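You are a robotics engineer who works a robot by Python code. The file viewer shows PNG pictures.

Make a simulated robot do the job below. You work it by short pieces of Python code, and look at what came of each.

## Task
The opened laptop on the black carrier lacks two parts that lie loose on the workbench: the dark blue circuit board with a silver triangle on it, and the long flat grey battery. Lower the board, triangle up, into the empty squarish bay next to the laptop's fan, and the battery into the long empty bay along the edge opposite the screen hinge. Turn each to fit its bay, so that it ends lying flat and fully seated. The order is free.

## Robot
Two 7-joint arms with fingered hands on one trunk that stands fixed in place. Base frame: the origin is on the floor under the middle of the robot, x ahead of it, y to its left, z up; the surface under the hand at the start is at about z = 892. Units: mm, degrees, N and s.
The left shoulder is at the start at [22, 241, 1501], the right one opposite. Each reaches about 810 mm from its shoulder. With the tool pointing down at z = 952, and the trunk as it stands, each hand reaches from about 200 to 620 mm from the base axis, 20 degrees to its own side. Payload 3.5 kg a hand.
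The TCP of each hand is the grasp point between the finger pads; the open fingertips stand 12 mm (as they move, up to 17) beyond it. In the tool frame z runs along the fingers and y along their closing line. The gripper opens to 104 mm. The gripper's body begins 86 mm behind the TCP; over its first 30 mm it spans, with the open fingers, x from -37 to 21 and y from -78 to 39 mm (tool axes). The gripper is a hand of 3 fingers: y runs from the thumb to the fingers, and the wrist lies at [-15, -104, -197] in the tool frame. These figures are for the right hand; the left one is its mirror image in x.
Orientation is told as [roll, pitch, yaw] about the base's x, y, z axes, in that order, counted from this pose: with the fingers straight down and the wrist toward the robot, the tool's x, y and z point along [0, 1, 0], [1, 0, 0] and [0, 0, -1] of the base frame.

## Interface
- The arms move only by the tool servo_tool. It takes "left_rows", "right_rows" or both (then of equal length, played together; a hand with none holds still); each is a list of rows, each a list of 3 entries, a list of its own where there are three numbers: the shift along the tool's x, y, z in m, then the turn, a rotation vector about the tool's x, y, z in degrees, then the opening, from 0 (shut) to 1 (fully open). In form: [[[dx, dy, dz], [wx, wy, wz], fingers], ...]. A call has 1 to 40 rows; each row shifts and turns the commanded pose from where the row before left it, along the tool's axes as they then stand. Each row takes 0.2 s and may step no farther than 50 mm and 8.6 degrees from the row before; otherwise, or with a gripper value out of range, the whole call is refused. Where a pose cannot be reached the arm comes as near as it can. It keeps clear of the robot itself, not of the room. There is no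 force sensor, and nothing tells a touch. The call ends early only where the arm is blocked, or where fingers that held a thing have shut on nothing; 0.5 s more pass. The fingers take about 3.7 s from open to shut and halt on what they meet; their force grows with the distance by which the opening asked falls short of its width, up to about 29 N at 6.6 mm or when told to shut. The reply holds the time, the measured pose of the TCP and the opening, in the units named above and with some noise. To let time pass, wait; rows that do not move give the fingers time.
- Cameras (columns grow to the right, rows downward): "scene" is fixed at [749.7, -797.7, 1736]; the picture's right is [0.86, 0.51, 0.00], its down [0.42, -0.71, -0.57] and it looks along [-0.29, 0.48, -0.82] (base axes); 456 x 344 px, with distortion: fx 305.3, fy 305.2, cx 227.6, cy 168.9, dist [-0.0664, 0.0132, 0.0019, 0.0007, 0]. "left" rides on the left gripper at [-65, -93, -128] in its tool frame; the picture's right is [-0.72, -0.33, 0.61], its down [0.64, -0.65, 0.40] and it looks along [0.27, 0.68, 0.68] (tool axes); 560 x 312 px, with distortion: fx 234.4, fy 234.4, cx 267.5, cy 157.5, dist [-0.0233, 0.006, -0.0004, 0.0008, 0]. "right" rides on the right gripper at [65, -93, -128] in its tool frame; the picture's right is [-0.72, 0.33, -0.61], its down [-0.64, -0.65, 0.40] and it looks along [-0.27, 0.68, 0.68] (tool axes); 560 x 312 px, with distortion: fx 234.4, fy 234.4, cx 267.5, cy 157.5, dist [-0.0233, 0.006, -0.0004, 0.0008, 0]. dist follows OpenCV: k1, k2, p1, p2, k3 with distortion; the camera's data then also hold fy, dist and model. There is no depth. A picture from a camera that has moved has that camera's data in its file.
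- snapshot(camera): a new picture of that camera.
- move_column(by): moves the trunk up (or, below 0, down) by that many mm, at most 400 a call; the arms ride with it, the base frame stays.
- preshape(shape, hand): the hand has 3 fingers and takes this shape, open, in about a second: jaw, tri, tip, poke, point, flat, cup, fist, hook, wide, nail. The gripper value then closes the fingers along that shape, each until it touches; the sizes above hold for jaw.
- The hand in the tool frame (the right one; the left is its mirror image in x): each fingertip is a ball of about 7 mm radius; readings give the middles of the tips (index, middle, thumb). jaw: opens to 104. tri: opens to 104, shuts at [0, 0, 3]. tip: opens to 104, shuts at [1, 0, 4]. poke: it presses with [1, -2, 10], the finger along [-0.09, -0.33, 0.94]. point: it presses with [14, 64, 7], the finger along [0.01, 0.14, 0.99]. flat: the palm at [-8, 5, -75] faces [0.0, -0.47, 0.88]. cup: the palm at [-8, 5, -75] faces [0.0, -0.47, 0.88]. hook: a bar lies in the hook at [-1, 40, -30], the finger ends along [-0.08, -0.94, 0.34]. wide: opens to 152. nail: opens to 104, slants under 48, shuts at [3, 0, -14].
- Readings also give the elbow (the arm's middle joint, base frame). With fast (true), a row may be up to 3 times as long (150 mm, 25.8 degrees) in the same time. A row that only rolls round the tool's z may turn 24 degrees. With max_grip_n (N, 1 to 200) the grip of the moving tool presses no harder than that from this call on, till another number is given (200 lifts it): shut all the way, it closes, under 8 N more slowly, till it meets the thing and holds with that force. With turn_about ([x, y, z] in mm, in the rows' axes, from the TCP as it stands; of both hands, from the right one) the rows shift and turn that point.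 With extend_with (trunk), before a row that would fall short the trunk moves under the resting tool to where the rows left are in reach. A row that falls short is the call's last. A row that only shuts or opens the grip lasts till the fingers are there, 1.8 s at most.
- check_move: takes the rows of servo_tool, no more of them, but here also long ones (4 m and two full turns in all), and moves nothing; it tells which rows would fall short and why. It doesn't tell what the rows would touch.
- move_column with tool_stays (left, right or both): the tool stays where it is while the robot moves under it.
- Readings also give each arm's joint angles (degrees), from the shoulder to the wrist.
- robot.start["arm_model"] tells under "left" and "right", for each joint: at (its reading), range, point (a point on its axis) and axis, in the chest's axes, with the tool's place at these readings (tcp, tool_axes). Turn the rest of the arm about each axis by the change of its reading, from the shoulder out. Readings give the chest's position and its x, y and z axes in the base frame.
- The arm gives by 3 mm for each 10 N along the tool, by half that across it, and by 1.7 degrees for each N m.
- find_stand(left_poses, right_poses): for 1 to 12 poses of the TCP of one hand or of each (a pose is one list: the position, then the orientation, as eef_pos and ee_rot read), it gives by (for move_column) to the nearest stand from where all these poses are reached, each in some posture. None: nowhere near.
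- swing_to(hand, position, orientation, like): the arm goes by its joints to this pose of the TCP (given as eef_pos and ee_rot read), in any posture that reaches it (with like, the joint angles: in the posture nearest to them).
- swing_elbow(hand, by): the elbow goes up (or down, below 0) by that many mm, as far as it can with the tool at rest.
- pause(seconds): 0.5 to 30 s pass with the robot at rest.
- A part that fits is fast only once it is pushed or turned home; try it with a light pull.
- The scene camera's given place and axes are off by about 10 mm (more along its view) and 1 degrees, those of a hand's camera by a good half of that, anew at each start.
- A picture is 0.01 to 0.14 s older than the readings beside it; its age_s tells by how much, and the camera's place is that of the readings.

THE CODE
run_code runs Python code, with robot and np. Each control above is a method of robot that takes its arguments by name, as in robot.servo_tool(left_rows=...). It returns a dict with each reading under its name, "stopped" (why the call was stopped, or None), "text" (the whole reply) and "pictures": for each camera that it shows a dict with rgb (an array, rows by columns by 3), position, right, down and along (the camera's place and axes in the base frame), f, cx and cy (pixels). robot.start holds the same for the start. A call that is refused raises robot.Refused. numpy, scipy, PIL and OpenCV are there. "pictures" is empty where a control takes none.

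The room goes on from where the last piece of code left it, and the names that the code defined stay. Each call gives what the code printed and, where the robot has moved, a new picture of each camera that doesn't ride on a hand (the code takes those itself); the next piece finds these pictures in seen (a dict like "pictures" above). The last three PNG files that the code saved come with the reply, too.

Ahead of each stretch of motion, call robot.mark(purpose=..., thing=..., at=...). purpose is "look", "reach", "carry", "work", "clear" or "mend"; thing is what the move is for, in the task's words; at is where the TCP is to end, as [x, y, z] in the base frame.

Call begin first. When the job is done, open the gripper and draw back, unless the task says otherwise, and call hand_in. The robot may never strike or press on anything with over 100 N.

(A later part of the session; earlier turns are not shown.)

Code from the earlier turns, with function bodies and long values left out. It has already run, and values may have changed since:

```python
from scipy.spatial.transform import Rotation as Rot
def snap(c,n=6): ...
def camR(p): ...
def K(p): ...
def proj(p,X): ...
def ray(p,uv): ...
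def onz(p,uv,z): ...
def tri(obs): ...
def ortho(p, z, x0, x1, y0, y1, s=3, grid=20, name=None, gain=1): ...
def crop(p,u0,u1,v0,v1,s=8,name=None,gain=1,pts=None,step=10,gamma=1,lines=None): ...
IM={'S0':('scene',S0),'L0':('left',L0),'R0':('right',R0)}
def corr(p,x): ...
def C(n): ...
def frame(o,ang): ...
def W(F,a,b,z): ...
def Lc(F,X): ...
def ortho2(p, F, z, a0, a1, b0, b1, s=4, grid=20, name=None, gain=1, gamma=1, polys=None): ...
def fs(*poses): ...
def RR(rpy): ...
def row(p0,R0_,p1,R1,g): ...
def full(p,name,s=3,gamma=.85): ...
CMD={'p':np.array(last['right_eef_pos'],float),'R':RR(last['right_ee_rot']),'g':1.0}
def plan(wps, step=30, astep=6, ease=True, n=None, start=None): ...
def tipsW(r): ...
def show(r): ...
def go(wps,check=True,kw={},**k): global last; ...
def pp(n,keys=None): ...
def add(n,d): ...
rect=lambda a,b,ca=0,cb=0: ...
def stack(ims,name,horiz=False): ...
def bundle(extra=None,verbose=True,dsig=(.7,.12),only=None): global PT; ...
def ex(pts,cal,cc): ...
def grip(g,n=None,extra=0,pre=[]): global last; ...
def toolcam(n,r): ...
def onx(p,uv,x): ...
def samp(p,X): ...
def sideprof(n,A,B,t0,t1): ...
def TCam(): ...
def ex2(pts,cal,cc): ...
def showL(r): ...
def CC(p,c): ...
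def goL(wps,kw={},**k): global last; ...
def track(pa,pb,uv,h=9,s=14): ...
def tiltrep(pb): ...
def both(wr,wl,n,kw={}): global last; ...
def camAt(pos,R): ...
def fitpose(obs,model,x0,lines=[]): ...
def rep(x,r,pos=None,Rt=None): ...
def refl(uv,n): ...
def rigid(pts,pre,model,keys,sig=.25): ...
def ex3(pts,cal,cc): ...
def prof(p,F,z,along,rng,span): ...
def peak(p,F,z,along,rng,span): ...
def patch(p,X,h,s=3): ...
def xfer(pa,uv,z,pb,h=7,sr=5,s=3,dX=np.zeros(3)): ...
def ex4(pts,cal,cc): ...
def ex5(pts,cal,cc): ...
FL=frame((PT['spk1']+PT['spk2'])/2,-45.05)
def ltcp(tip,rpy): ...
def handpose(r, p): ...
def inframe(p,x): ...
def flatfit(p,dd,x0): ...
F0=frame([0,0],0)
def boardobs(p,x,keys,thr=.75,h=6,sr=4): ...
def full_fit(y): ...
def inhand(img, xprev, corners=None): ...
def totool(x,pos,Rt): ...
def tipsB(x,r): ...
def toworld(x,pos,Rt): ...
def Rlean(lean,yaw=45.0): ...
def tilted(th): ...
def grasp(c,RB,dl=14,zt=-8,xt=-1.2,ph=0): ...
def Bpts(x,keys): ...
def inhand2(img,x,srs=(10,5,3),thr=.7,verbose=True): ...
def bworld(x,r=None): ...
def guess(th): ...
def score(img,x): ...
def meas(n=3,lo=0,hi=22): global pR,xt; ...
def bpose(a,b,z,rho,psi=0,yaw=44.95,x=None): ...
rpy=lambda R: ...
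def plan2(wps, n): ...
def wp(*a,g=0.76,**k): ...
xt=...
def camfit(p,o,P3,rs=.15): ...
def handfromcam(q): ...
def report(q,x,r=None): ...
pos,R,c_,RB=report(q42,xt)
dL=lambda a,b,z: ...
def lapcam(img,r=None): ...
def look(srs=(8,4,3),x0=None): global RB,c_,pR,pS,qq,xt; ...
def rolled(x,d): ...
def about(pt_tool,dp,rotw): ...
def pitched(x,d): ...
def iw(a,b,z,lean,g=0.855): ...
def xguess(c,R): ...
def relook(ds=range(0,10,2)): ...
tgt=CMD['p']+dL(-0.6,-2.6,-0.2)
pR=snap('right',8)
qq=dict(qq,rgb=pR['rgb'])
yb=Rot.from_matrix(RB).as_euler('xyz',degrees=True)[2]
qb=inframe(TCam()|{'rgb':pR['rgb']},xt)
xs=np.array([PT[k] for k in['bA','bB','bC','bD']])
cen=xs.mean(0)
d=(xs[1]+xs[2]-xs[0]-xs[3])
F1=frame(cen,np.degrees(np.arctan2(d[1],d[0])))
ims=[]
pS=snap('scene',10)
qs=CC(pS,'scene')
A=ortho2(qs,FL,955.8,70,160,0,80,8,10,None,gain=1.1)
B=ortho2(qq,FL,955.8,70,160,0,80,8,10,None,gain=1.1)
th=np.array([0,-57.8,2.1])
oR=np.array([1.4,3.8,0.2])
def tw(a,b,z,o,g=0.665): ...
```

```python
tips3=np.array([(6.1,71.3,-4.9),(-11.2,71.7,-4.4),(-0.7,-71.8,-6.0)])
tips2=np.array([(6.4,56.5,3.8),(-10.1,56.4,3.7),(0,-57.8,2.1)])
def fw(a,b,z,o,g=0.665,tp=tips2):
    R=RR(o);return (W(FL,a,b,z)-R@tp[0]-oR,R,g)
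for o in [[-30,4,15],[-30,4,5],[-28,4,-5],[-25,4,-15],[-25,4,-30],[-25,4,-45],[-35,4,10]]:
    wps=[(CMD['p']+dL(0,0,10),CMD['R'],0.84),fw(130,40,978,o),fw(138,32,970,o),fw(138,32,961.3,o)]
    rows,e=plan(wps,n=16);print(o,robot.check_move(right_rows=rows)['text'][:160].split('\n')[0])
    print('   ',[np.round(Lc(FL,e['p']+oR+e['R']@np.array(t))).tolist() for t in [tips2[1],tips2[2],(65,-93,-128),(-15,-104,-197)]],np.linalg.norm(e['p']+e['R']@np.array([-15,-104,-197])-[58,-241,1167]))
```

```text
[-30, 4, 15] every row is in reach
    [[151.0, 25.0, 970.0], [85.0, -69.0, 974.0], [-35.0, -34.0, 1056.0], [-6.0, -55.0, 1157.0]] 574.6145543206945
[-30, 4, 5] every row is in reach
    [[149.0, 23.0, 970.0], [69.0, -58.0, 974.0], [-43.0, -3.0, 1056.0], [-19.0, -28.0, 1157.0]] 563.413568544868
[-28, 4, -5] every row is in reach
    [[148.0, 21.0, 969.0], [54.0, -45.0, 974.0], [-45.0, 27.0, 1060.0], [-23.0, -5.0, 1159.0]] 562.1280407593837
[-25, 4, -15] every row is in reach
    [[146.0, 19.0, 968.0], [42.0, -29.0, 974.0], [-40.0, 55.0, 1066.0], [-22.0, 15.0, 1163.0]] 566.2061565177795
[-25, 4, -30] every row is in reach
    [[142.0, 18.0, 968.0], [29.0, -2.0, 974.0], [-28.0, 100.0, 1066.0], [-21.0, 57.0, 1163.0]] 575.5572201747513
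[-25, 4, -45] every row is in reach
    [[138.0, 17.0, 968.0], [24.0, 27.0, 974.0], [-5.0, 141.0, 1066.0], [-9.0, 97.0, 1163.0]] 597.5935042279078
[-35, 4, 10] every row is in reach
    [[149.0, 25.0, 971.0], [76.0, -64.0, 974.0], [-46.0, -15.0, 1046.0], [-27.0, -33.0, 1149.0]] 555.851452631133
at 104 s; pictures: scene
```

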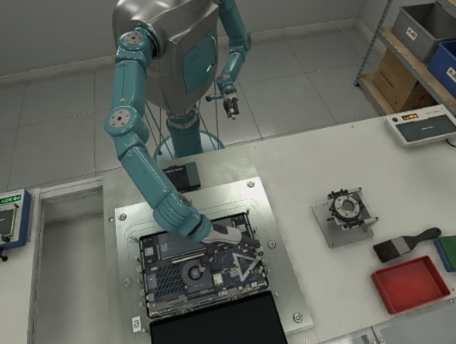

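```python
o=[-30,4,15]
f3=lambda a,b,z:fw(a,b,z,o,0.855,tips3)
p_mid=f3(112,70,980);Rm_=RR([-30,3,24]);p_mid=(W(FL,118,64,980)-Rm_@tips3[0]-oR,Rm_,0.855)
wps=[(CMD['p']+dL(0,-2,9),CMD['R'],0.855),p_mid,f3(137.3,32,971),f3(137.5,31.7,960.3)]
rows,e1,P_,Rm=plan2(wps,12)
for p,R in zip(P_,Rm): print([np.round(Lc(FL,p+oR+R@t)).tolist() for t in tips3])
c=robot.check_move(right_rows=rows)['text'];print(c[:100])
if 'every row is in reach' in c:
    robot.mark(purpose='mend',thing='the small card on the circuit board',at=list(map(float,e1['p']+oR)))
    r=robot.servo_tool(right_rows=rows);last=r
    if not r['stopped']: CMD.update(e1)
    else: print(r['text'])
    show(r)
    cS,RS=c_.copy(),RB.copy()
    pR=snap('right',6);full(pR,'b.png',3)
    print([np.round(Lc(FL,t),1) for t in tipsW(r)])
    xt=inhand2(pR,xguess(cS,RS),srs=(8,4,3),thr=.6);print(tipsB(xt,r))
    qb=inframe(TCam()|{'rgb':pR['rgb']},xt)
    A=ortho2(qb,F0,0,-90,10,-70,70,6,10,None,gain=1.2);B=ortho2(qb,F0,3.3,-90,10,-70,70,6,10,None,gain=1.2);stack([A,B],'a.png')
```

```text
[[77.0, 142.0, 966.0], [92.0, 143.0, 974.0], [83.0, -1.0, 973.0]]
[[77.0, 141.0, 973.0], [92.0, 141.0, 981.0], [84.0, -2.0, 980.0]]
[[81.0, 135.0, 976.0], [96.0, 135.0, 984.0], [80.0, -8.0, 983.0]]
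[[88.0, 124.0, 978.0], [103.0, 122.0, 986.0], [77.0, -19.0, 987.0]]
[[96.0, 108.0, 979.0], [111.0, 106.0, 988.0], [75.0, -34.0, 989.0]]
[[105.0, 90.0, 980.0], [120.0, 87.0, 988.0], [74.0, -49.0, 990.0]]
[[113.0, 73.0, 980.0], [128.0, 68.0, 988.0], [73.0, -64.0, 992.0]]
[[122.0, 56.0, 979.0], [137.0, 51.0, 987.0], [72.0, -77.0, 992.0]]
[[132.0, 38.0, 975.0], [146.0, 32.0, 983.0], [72.0, -91.0, 989.0]]
[[137.0, 32.0, 969.0], [151.0, 25.0, 978.0], [71.0, -94.0, 984.0]]
[[137.0, 32.0, 962.0], [151.0, 25.0, 970.0], [71.0, -94.0, 976.0]]
[[137.0, 32.0, 960.0], [151.0, 25.0, 968.0], [71.0, -94.0, 975.0]]
every row is in reach
right fingertips at the last pose, as now bent (base frame): [[645.0, -671.0, 
t 106.3 stopped None pos [577.6, -697.3, 963.5] cmd [ 575.2 -698.5  963.9] rot [-30.0, 4.0, 15.2] w 130.5
  tips [[6.3, 72.0, -6.1], [-11.2, 71.7, -4.4], [-0.7, -71.8, -6.0]] z [960.6 967.9 974. ] q [92.6, 67.4, -81.7, 45.5, 87.9, -46.9, -49.0] elb [217.3, -510.7, 1151.7] chest [57.7, 0.2, 1168.3]
[array([139.5,  31.8, 960.6]), array([153.5,  24. , 967.9]), array([ 73.8, -95.6, 974. ])]
n 17 maxerr 0.67 x [  68.06   90.47  -33.28 -155.29   17.41   64.75]
[[-49.2, -49.0, 8.2], [-57.1, -63.0, 15.4], [-176.2, 17.5, 21.3]]
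at 106 s; pictures: scene, b.png, a.png
```

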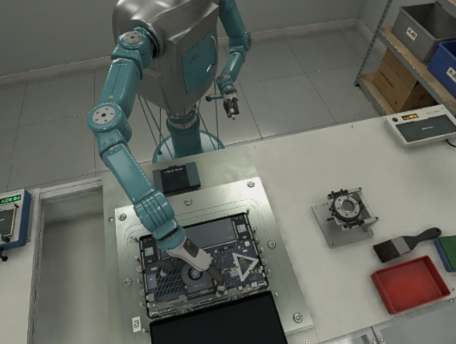

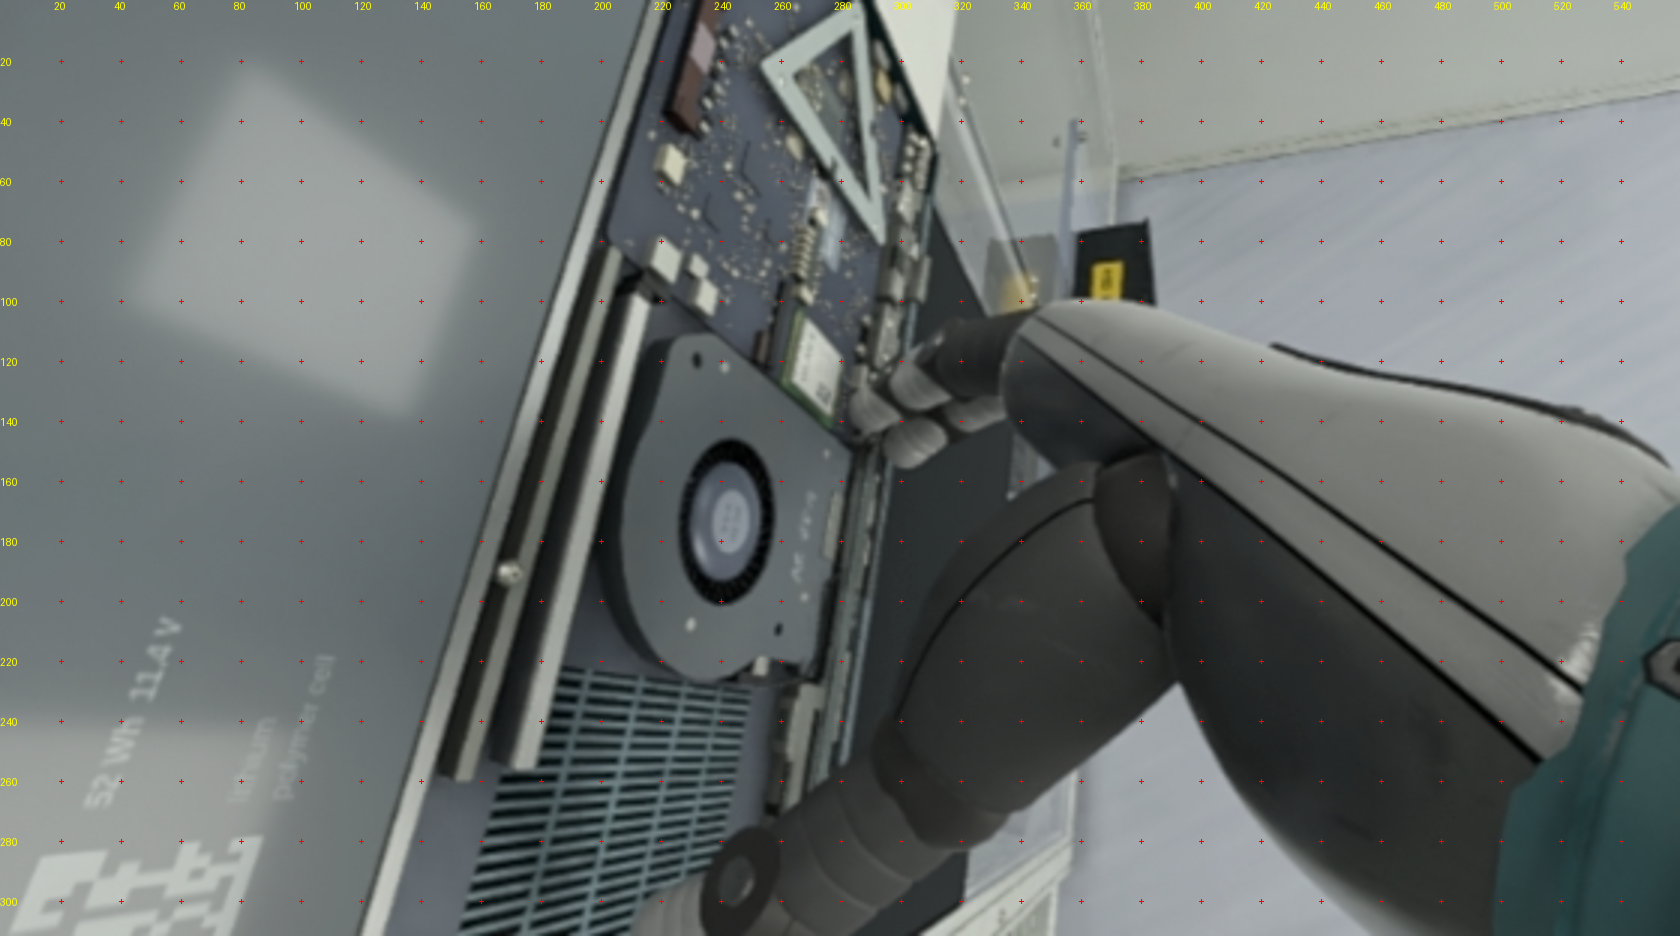

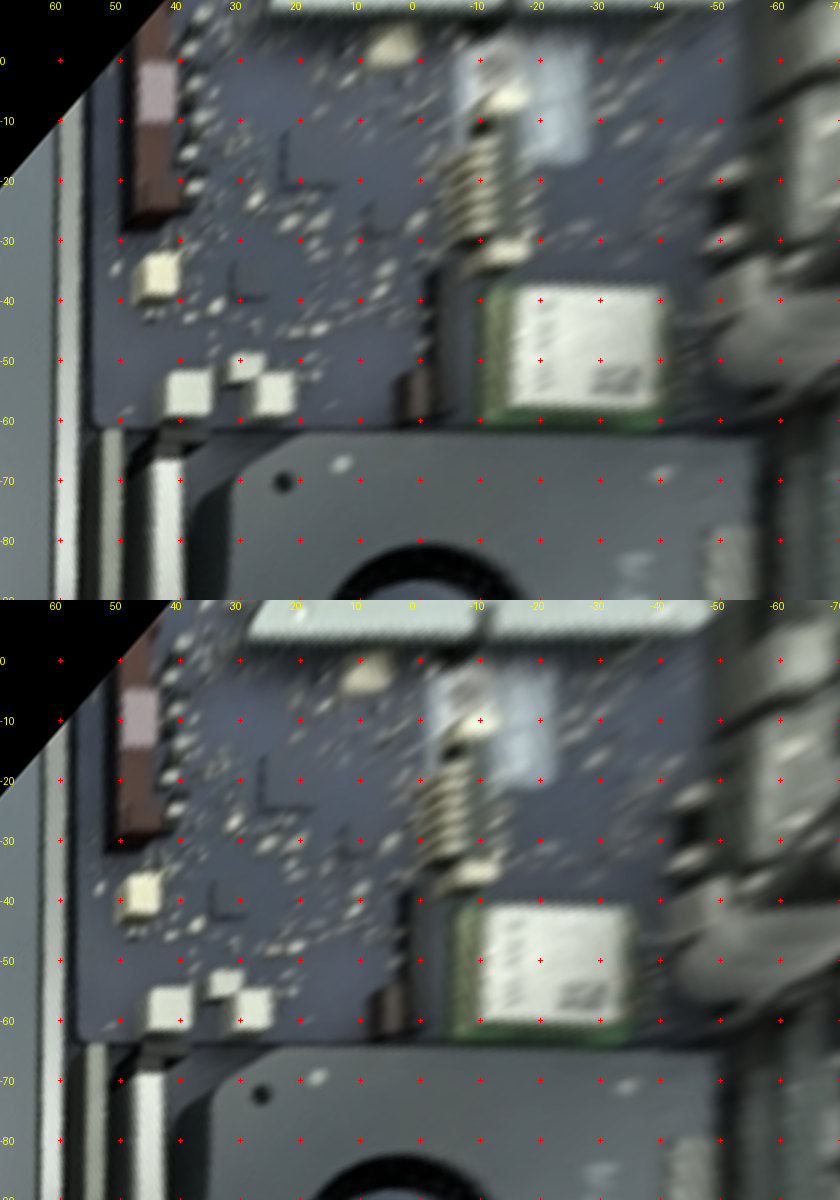

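```python
t1=CMD['p']+dL(-3,0,-0.9);tgt=CMD['p']+dL(-8.2,0,-0.9)
robot.mark(purpose='mend',thing='the small card on the circuit board',at=list(map(float,tgt+oR)))
r=go([(t1,CMD['R'],0.855),(tgt,CMD['R'],0.855)],n=5)
pR=snap('right',6)
xt=inhand2(pR,xguess(cS,RS),srs=(8,4,3),thr=.6);print(tipsB(xt,r))
qb=inframe(TCam()|{'rgb':pR['rgb']},xt)
A=ortho2(qb,F0,0,-90,10,-70,70,6,10,None,gain=1.2);B=ortho2(qb,F0,3.3,-90,10,-70,70,6,10,None,gain=1.2);stack([A,B],'a.png')
```

```text
t 107.5 stopped None pos [570.1, -692.3, 963.7] cmd [ 569.4 -692.7  963. ] rot [-30.1, 4.0, 15.1] w 130.6
  tips [[6.3, 72.0, -6.1], [-11.2, 71.7, -4.4], [-0.7, -71.8, -6.0]] z [960.8 968.1 974.2] q [92.3, 69.8, -82.2, 50.6, 86.1, -46.5, -45.3] elb [205.8, -515.8, 1151.2] chest [57.7, 0.1, 1168.3]
n 18 maxerr 0.71 x [  61.43   94.66  -30.88 -155.29   17.44   64.83]
[[-49.4, -40.9, 7.3], [-57.2, -54.9, 14.5], [-176.4, 25.5, 20.6]]
at 108 s; pictures: scene, a.png
```

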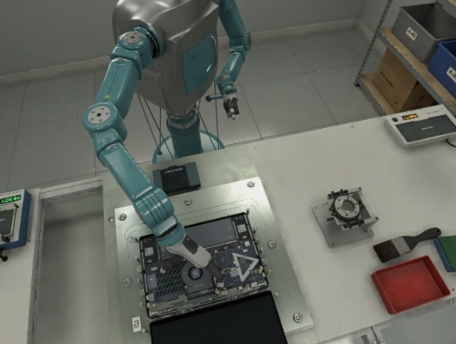

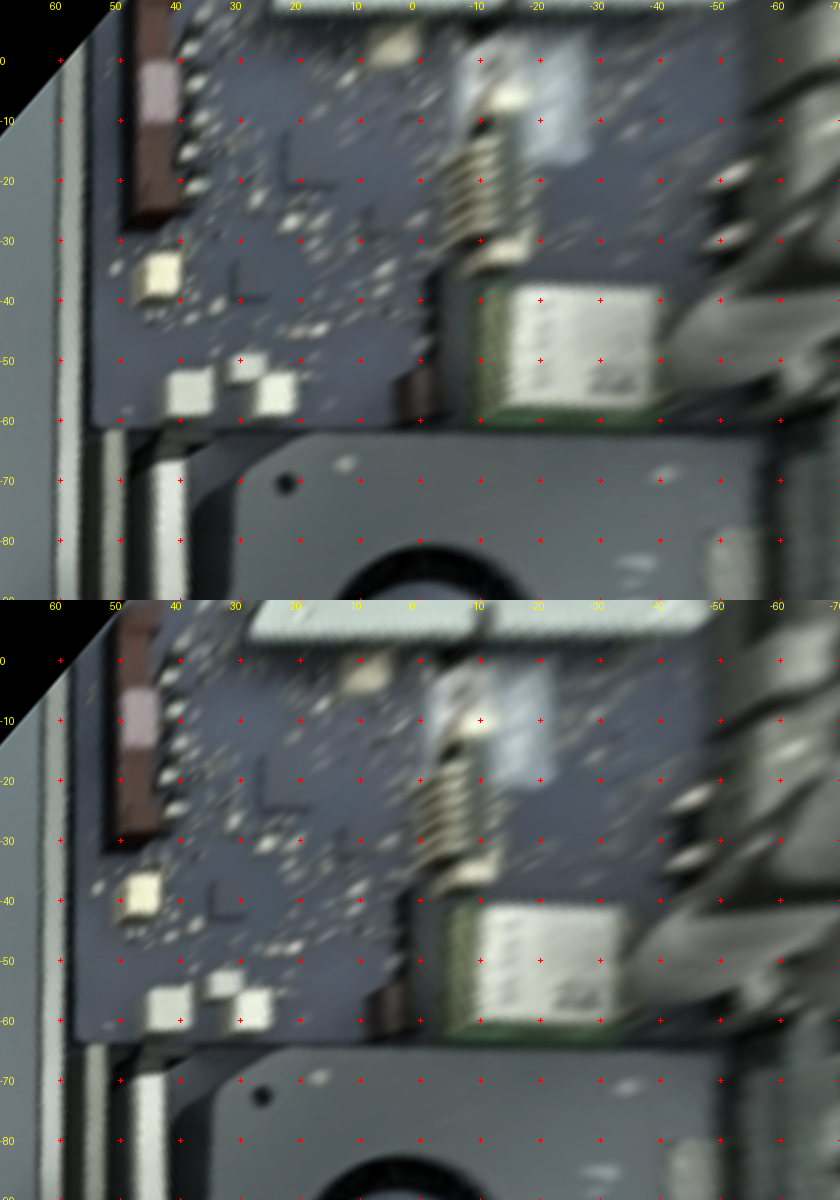

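```python
tgt=CMD['p']+dL(-3,0,-0.3)
robot.mark(purpose='mend',thing='the small card on the circuit board',at=list(map(float,tgt+oR)))
r=go([(tgt,CMD['R'],0.855)],n=3)
pR=snap('right',6)
xt=inhand2(pR,xguess(cS,RS),srs=(8,4,3),thr=.6);print(tipsB(xt,r))
qb=inframe(TCam()|{'rgb':pR['rgb']},xt)
A=ortho2(qb,F0,0,-90,10,-70,70,6,10,None,gain=1.2);B=ortho2(qb,F0,2,-90,10,-70,70,6,10,None,gain=1.2);stack([A,B],'a.png')
```

```text
t 108.4 stopped None pos [569.6, -689.1, 963.6] cmd [ 567.3 -690.6  962.7] rot [-30.0, 4.0, 15.3] w 130.6
  tips [[6.3, 72.0, -6.1], [-11.2, 71.7, -4.4], [-0.7, -71.8, -6.0]] z [960.7 968.  974.1] q [92.2, 70.9, -82.3, 52.7, 85.3, -46.5, -43.8] elb [203.8, -514.8, 1153.9] chest [57.7, -0.0, 1168.3]
n 20 maxerr 1.12 x [  58.48   95.54  -29.46 -155.13   17.47   64.84]
[[-48.5, -37.7, 7.3], [-56.4, -51.6, 14.5], [-175.5, 28.8, 20.4]]
at 108 s; pictures: scene, a.png
```

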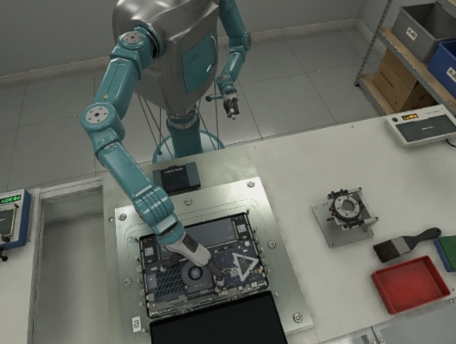

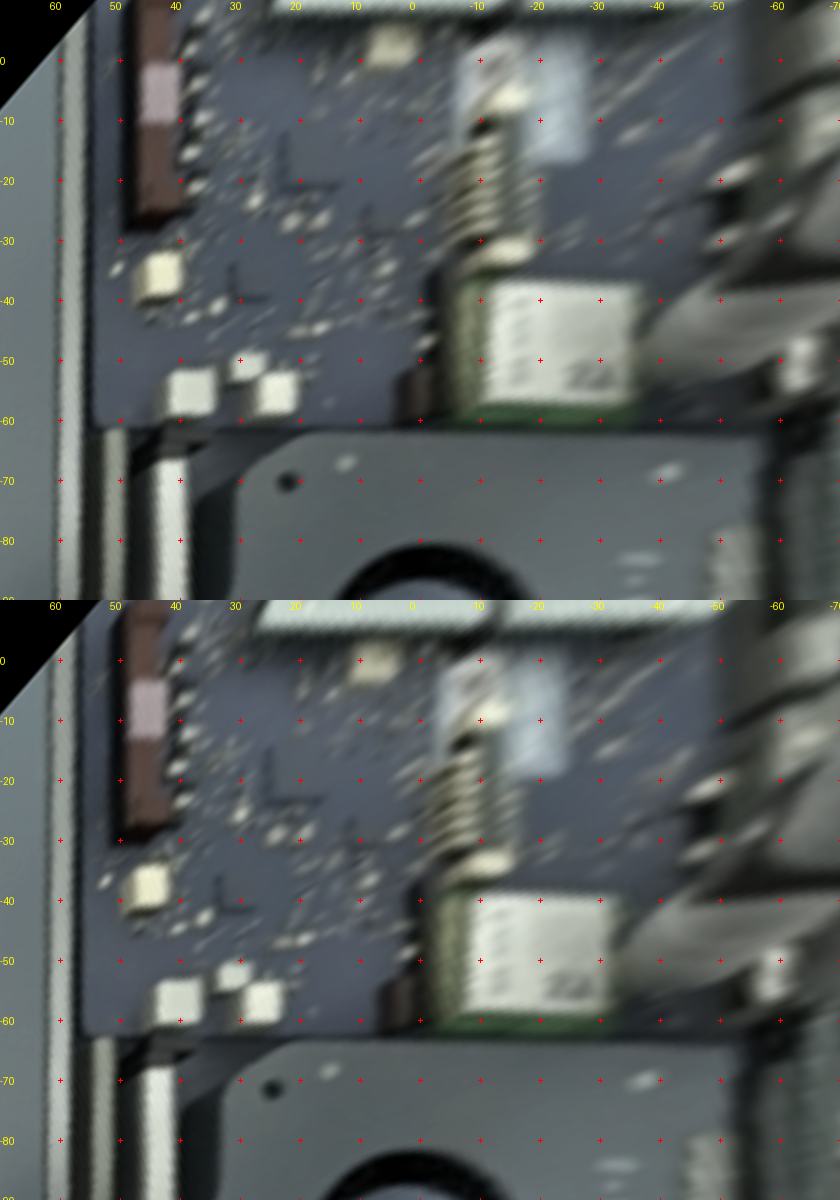

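```python
fin=W(FL,-70,0,1090)
wps=[(CMD['p']+dL(2,0,14),CMD['R'],0.86),(CMD['p']+dL(-25,5,65),RR([-24,3,5]),1),(fin,RR([-5,0,-28]),1)]
rows,e1,P_,Rm=plan2(wps,12)
c=robot.check_move(right_rows=rows)['text'];print(c[:100],max(np.linalg.norm(r_[1]) for r_ in rows))
if 'every row is in reach' in c and max(np.linalg.norm(r_[1]) for r_ in rows)<8.5:
    robot.mark(purpose='clear',thing='dark blue circuit board',at=list(map(float,fin+oR)))
    r=robot.servo_tool(right_rows=rows);last=r
    if not r['stopped']: CMD.update(e1)
    else: print(r['text'])
    show(r);showL(r)
    pR=snap('right',8);pS=snap('scene',8);full(pR,'a.png',3)
    stack([full(IM['S0'][1],None,2),full(pS,None,2)],'b.png',True)
    qs=CC(pS,'scene');qr=CC(pR,'right')
    stack([ortho2(qs,FL,954,-60,175,-160,160,3,20,None,gain=1.3),ortho2(qr,FL,954,-60,175,-160,160,3,20,None,gain=1.3)],'c.png',True)
```

```text
every row is in reach
right fingertips at the last pose, as now bent (base frame): [[543.0, -571.0,  6.325297426311276
t 111.1 stopped None pos [476.2, -544.5, 1091.2] cmd [ 474.3 -544.4 1090. ] rot [-4.9, -0.2, -27.9] w 152.1
  tips [[5.8, 81.6, -13.7], [-11.1, 82.9, -14.1], [-0.6, -84.5, -15.2]] z [1104.6 1106.5 1106.1] q [106.4, 85.0, -73.9, 100.5, 66.9, -87.3, 37.9] elb [129.8, -539.8, 1175.7] chest [57.8, -0.0, 1168.3]
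  left [360.6, -98.3, 857.1] [360.  -98.8 856.8] [-0.2, -62.2, -45.0] tips [[371.4, -129.1, 913.2], [329.7, -52.0, 878.7], [340.9, -104.8, 897.3]] [20.3, 24.2, -75.4, 110.8, -90.5, -32.2, 104.7]
at 111 s; pictures: scene, a.png, b.png, c.png
```

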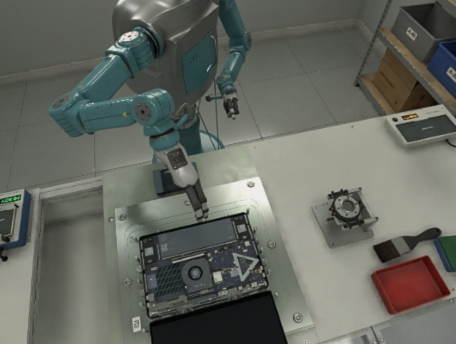

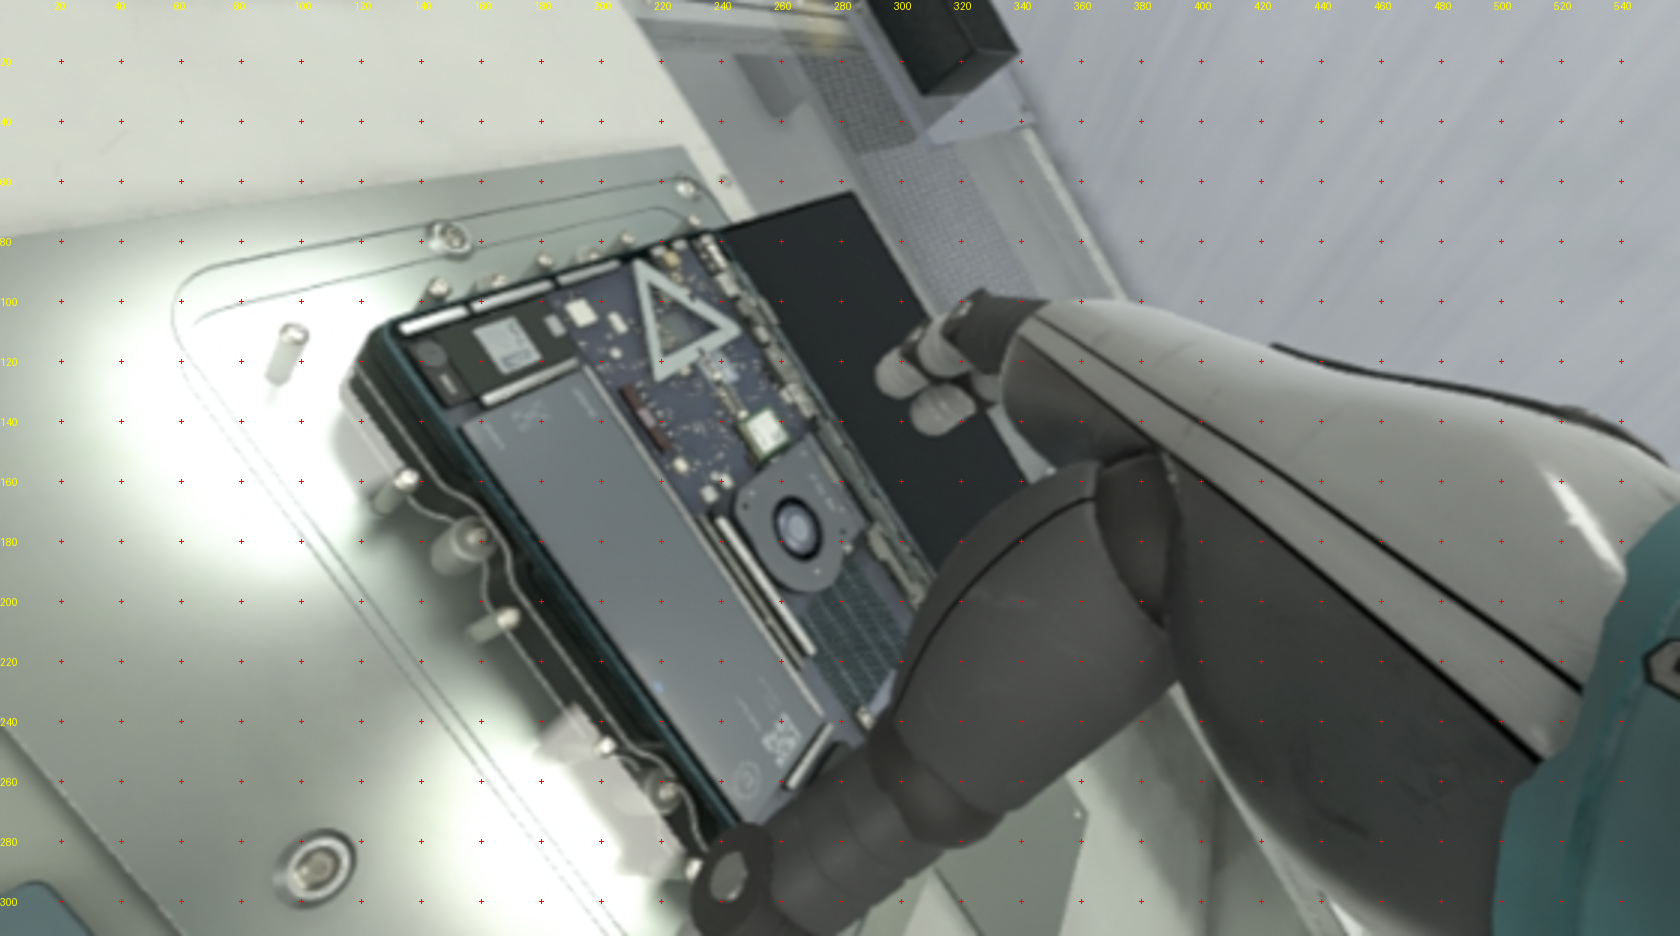

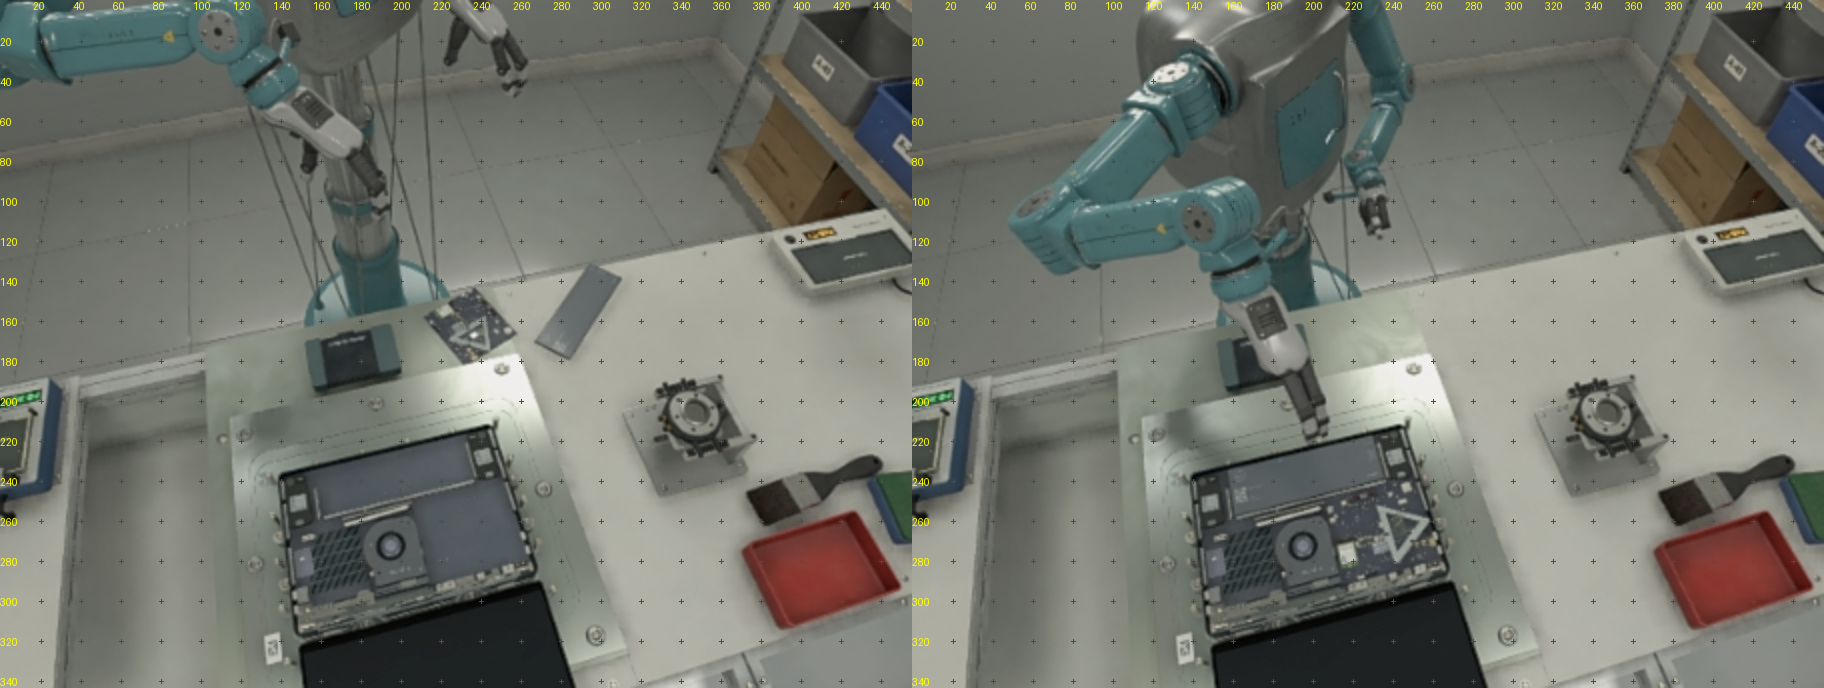

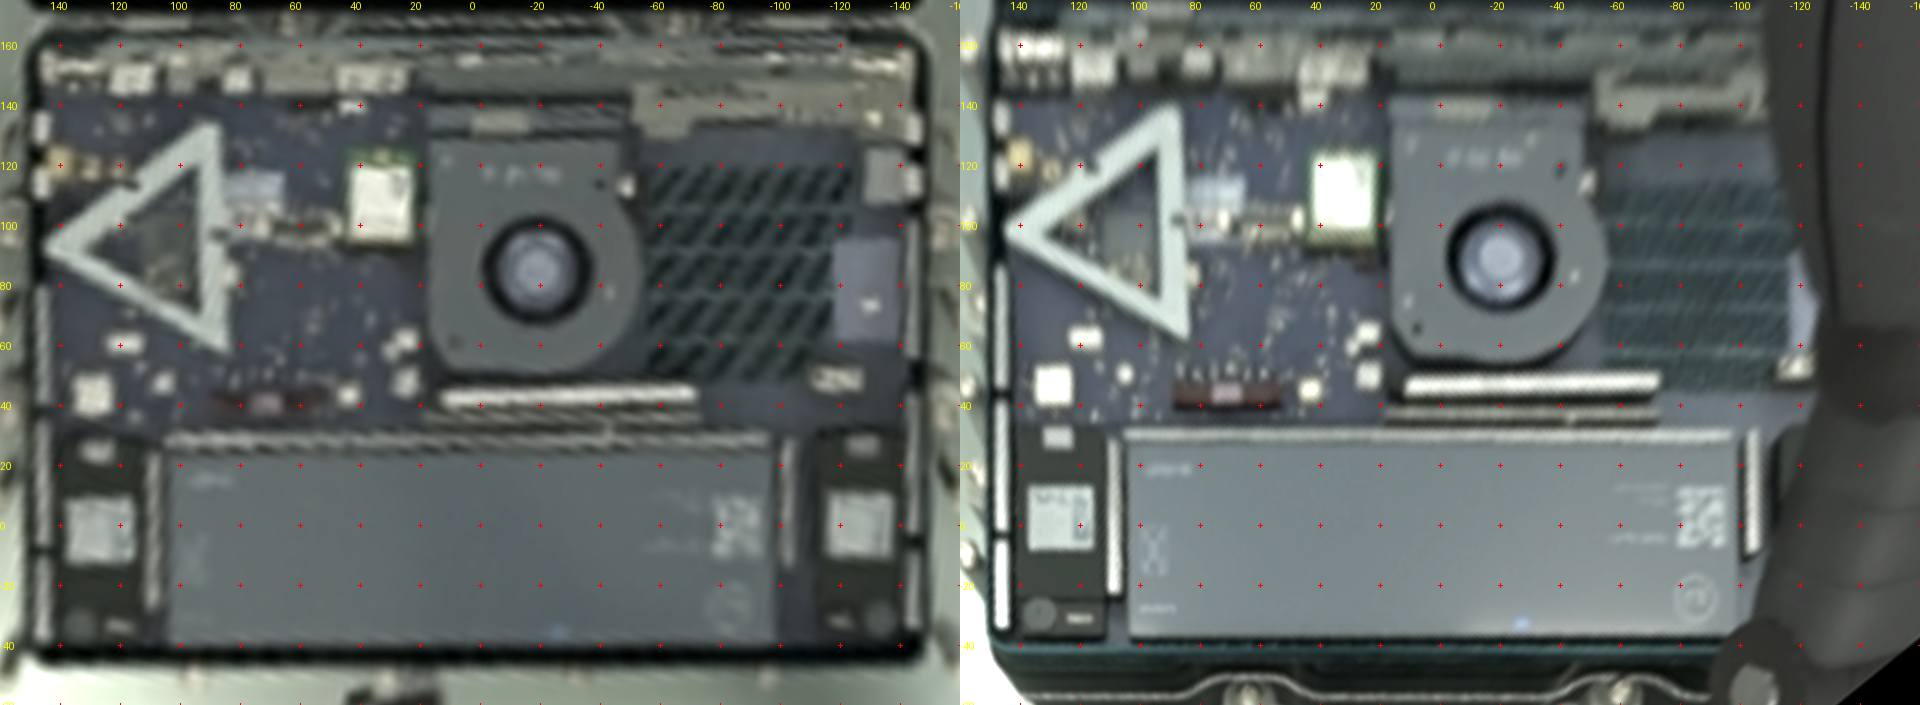

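Request:
hand_in()

```text
Handed in.
```

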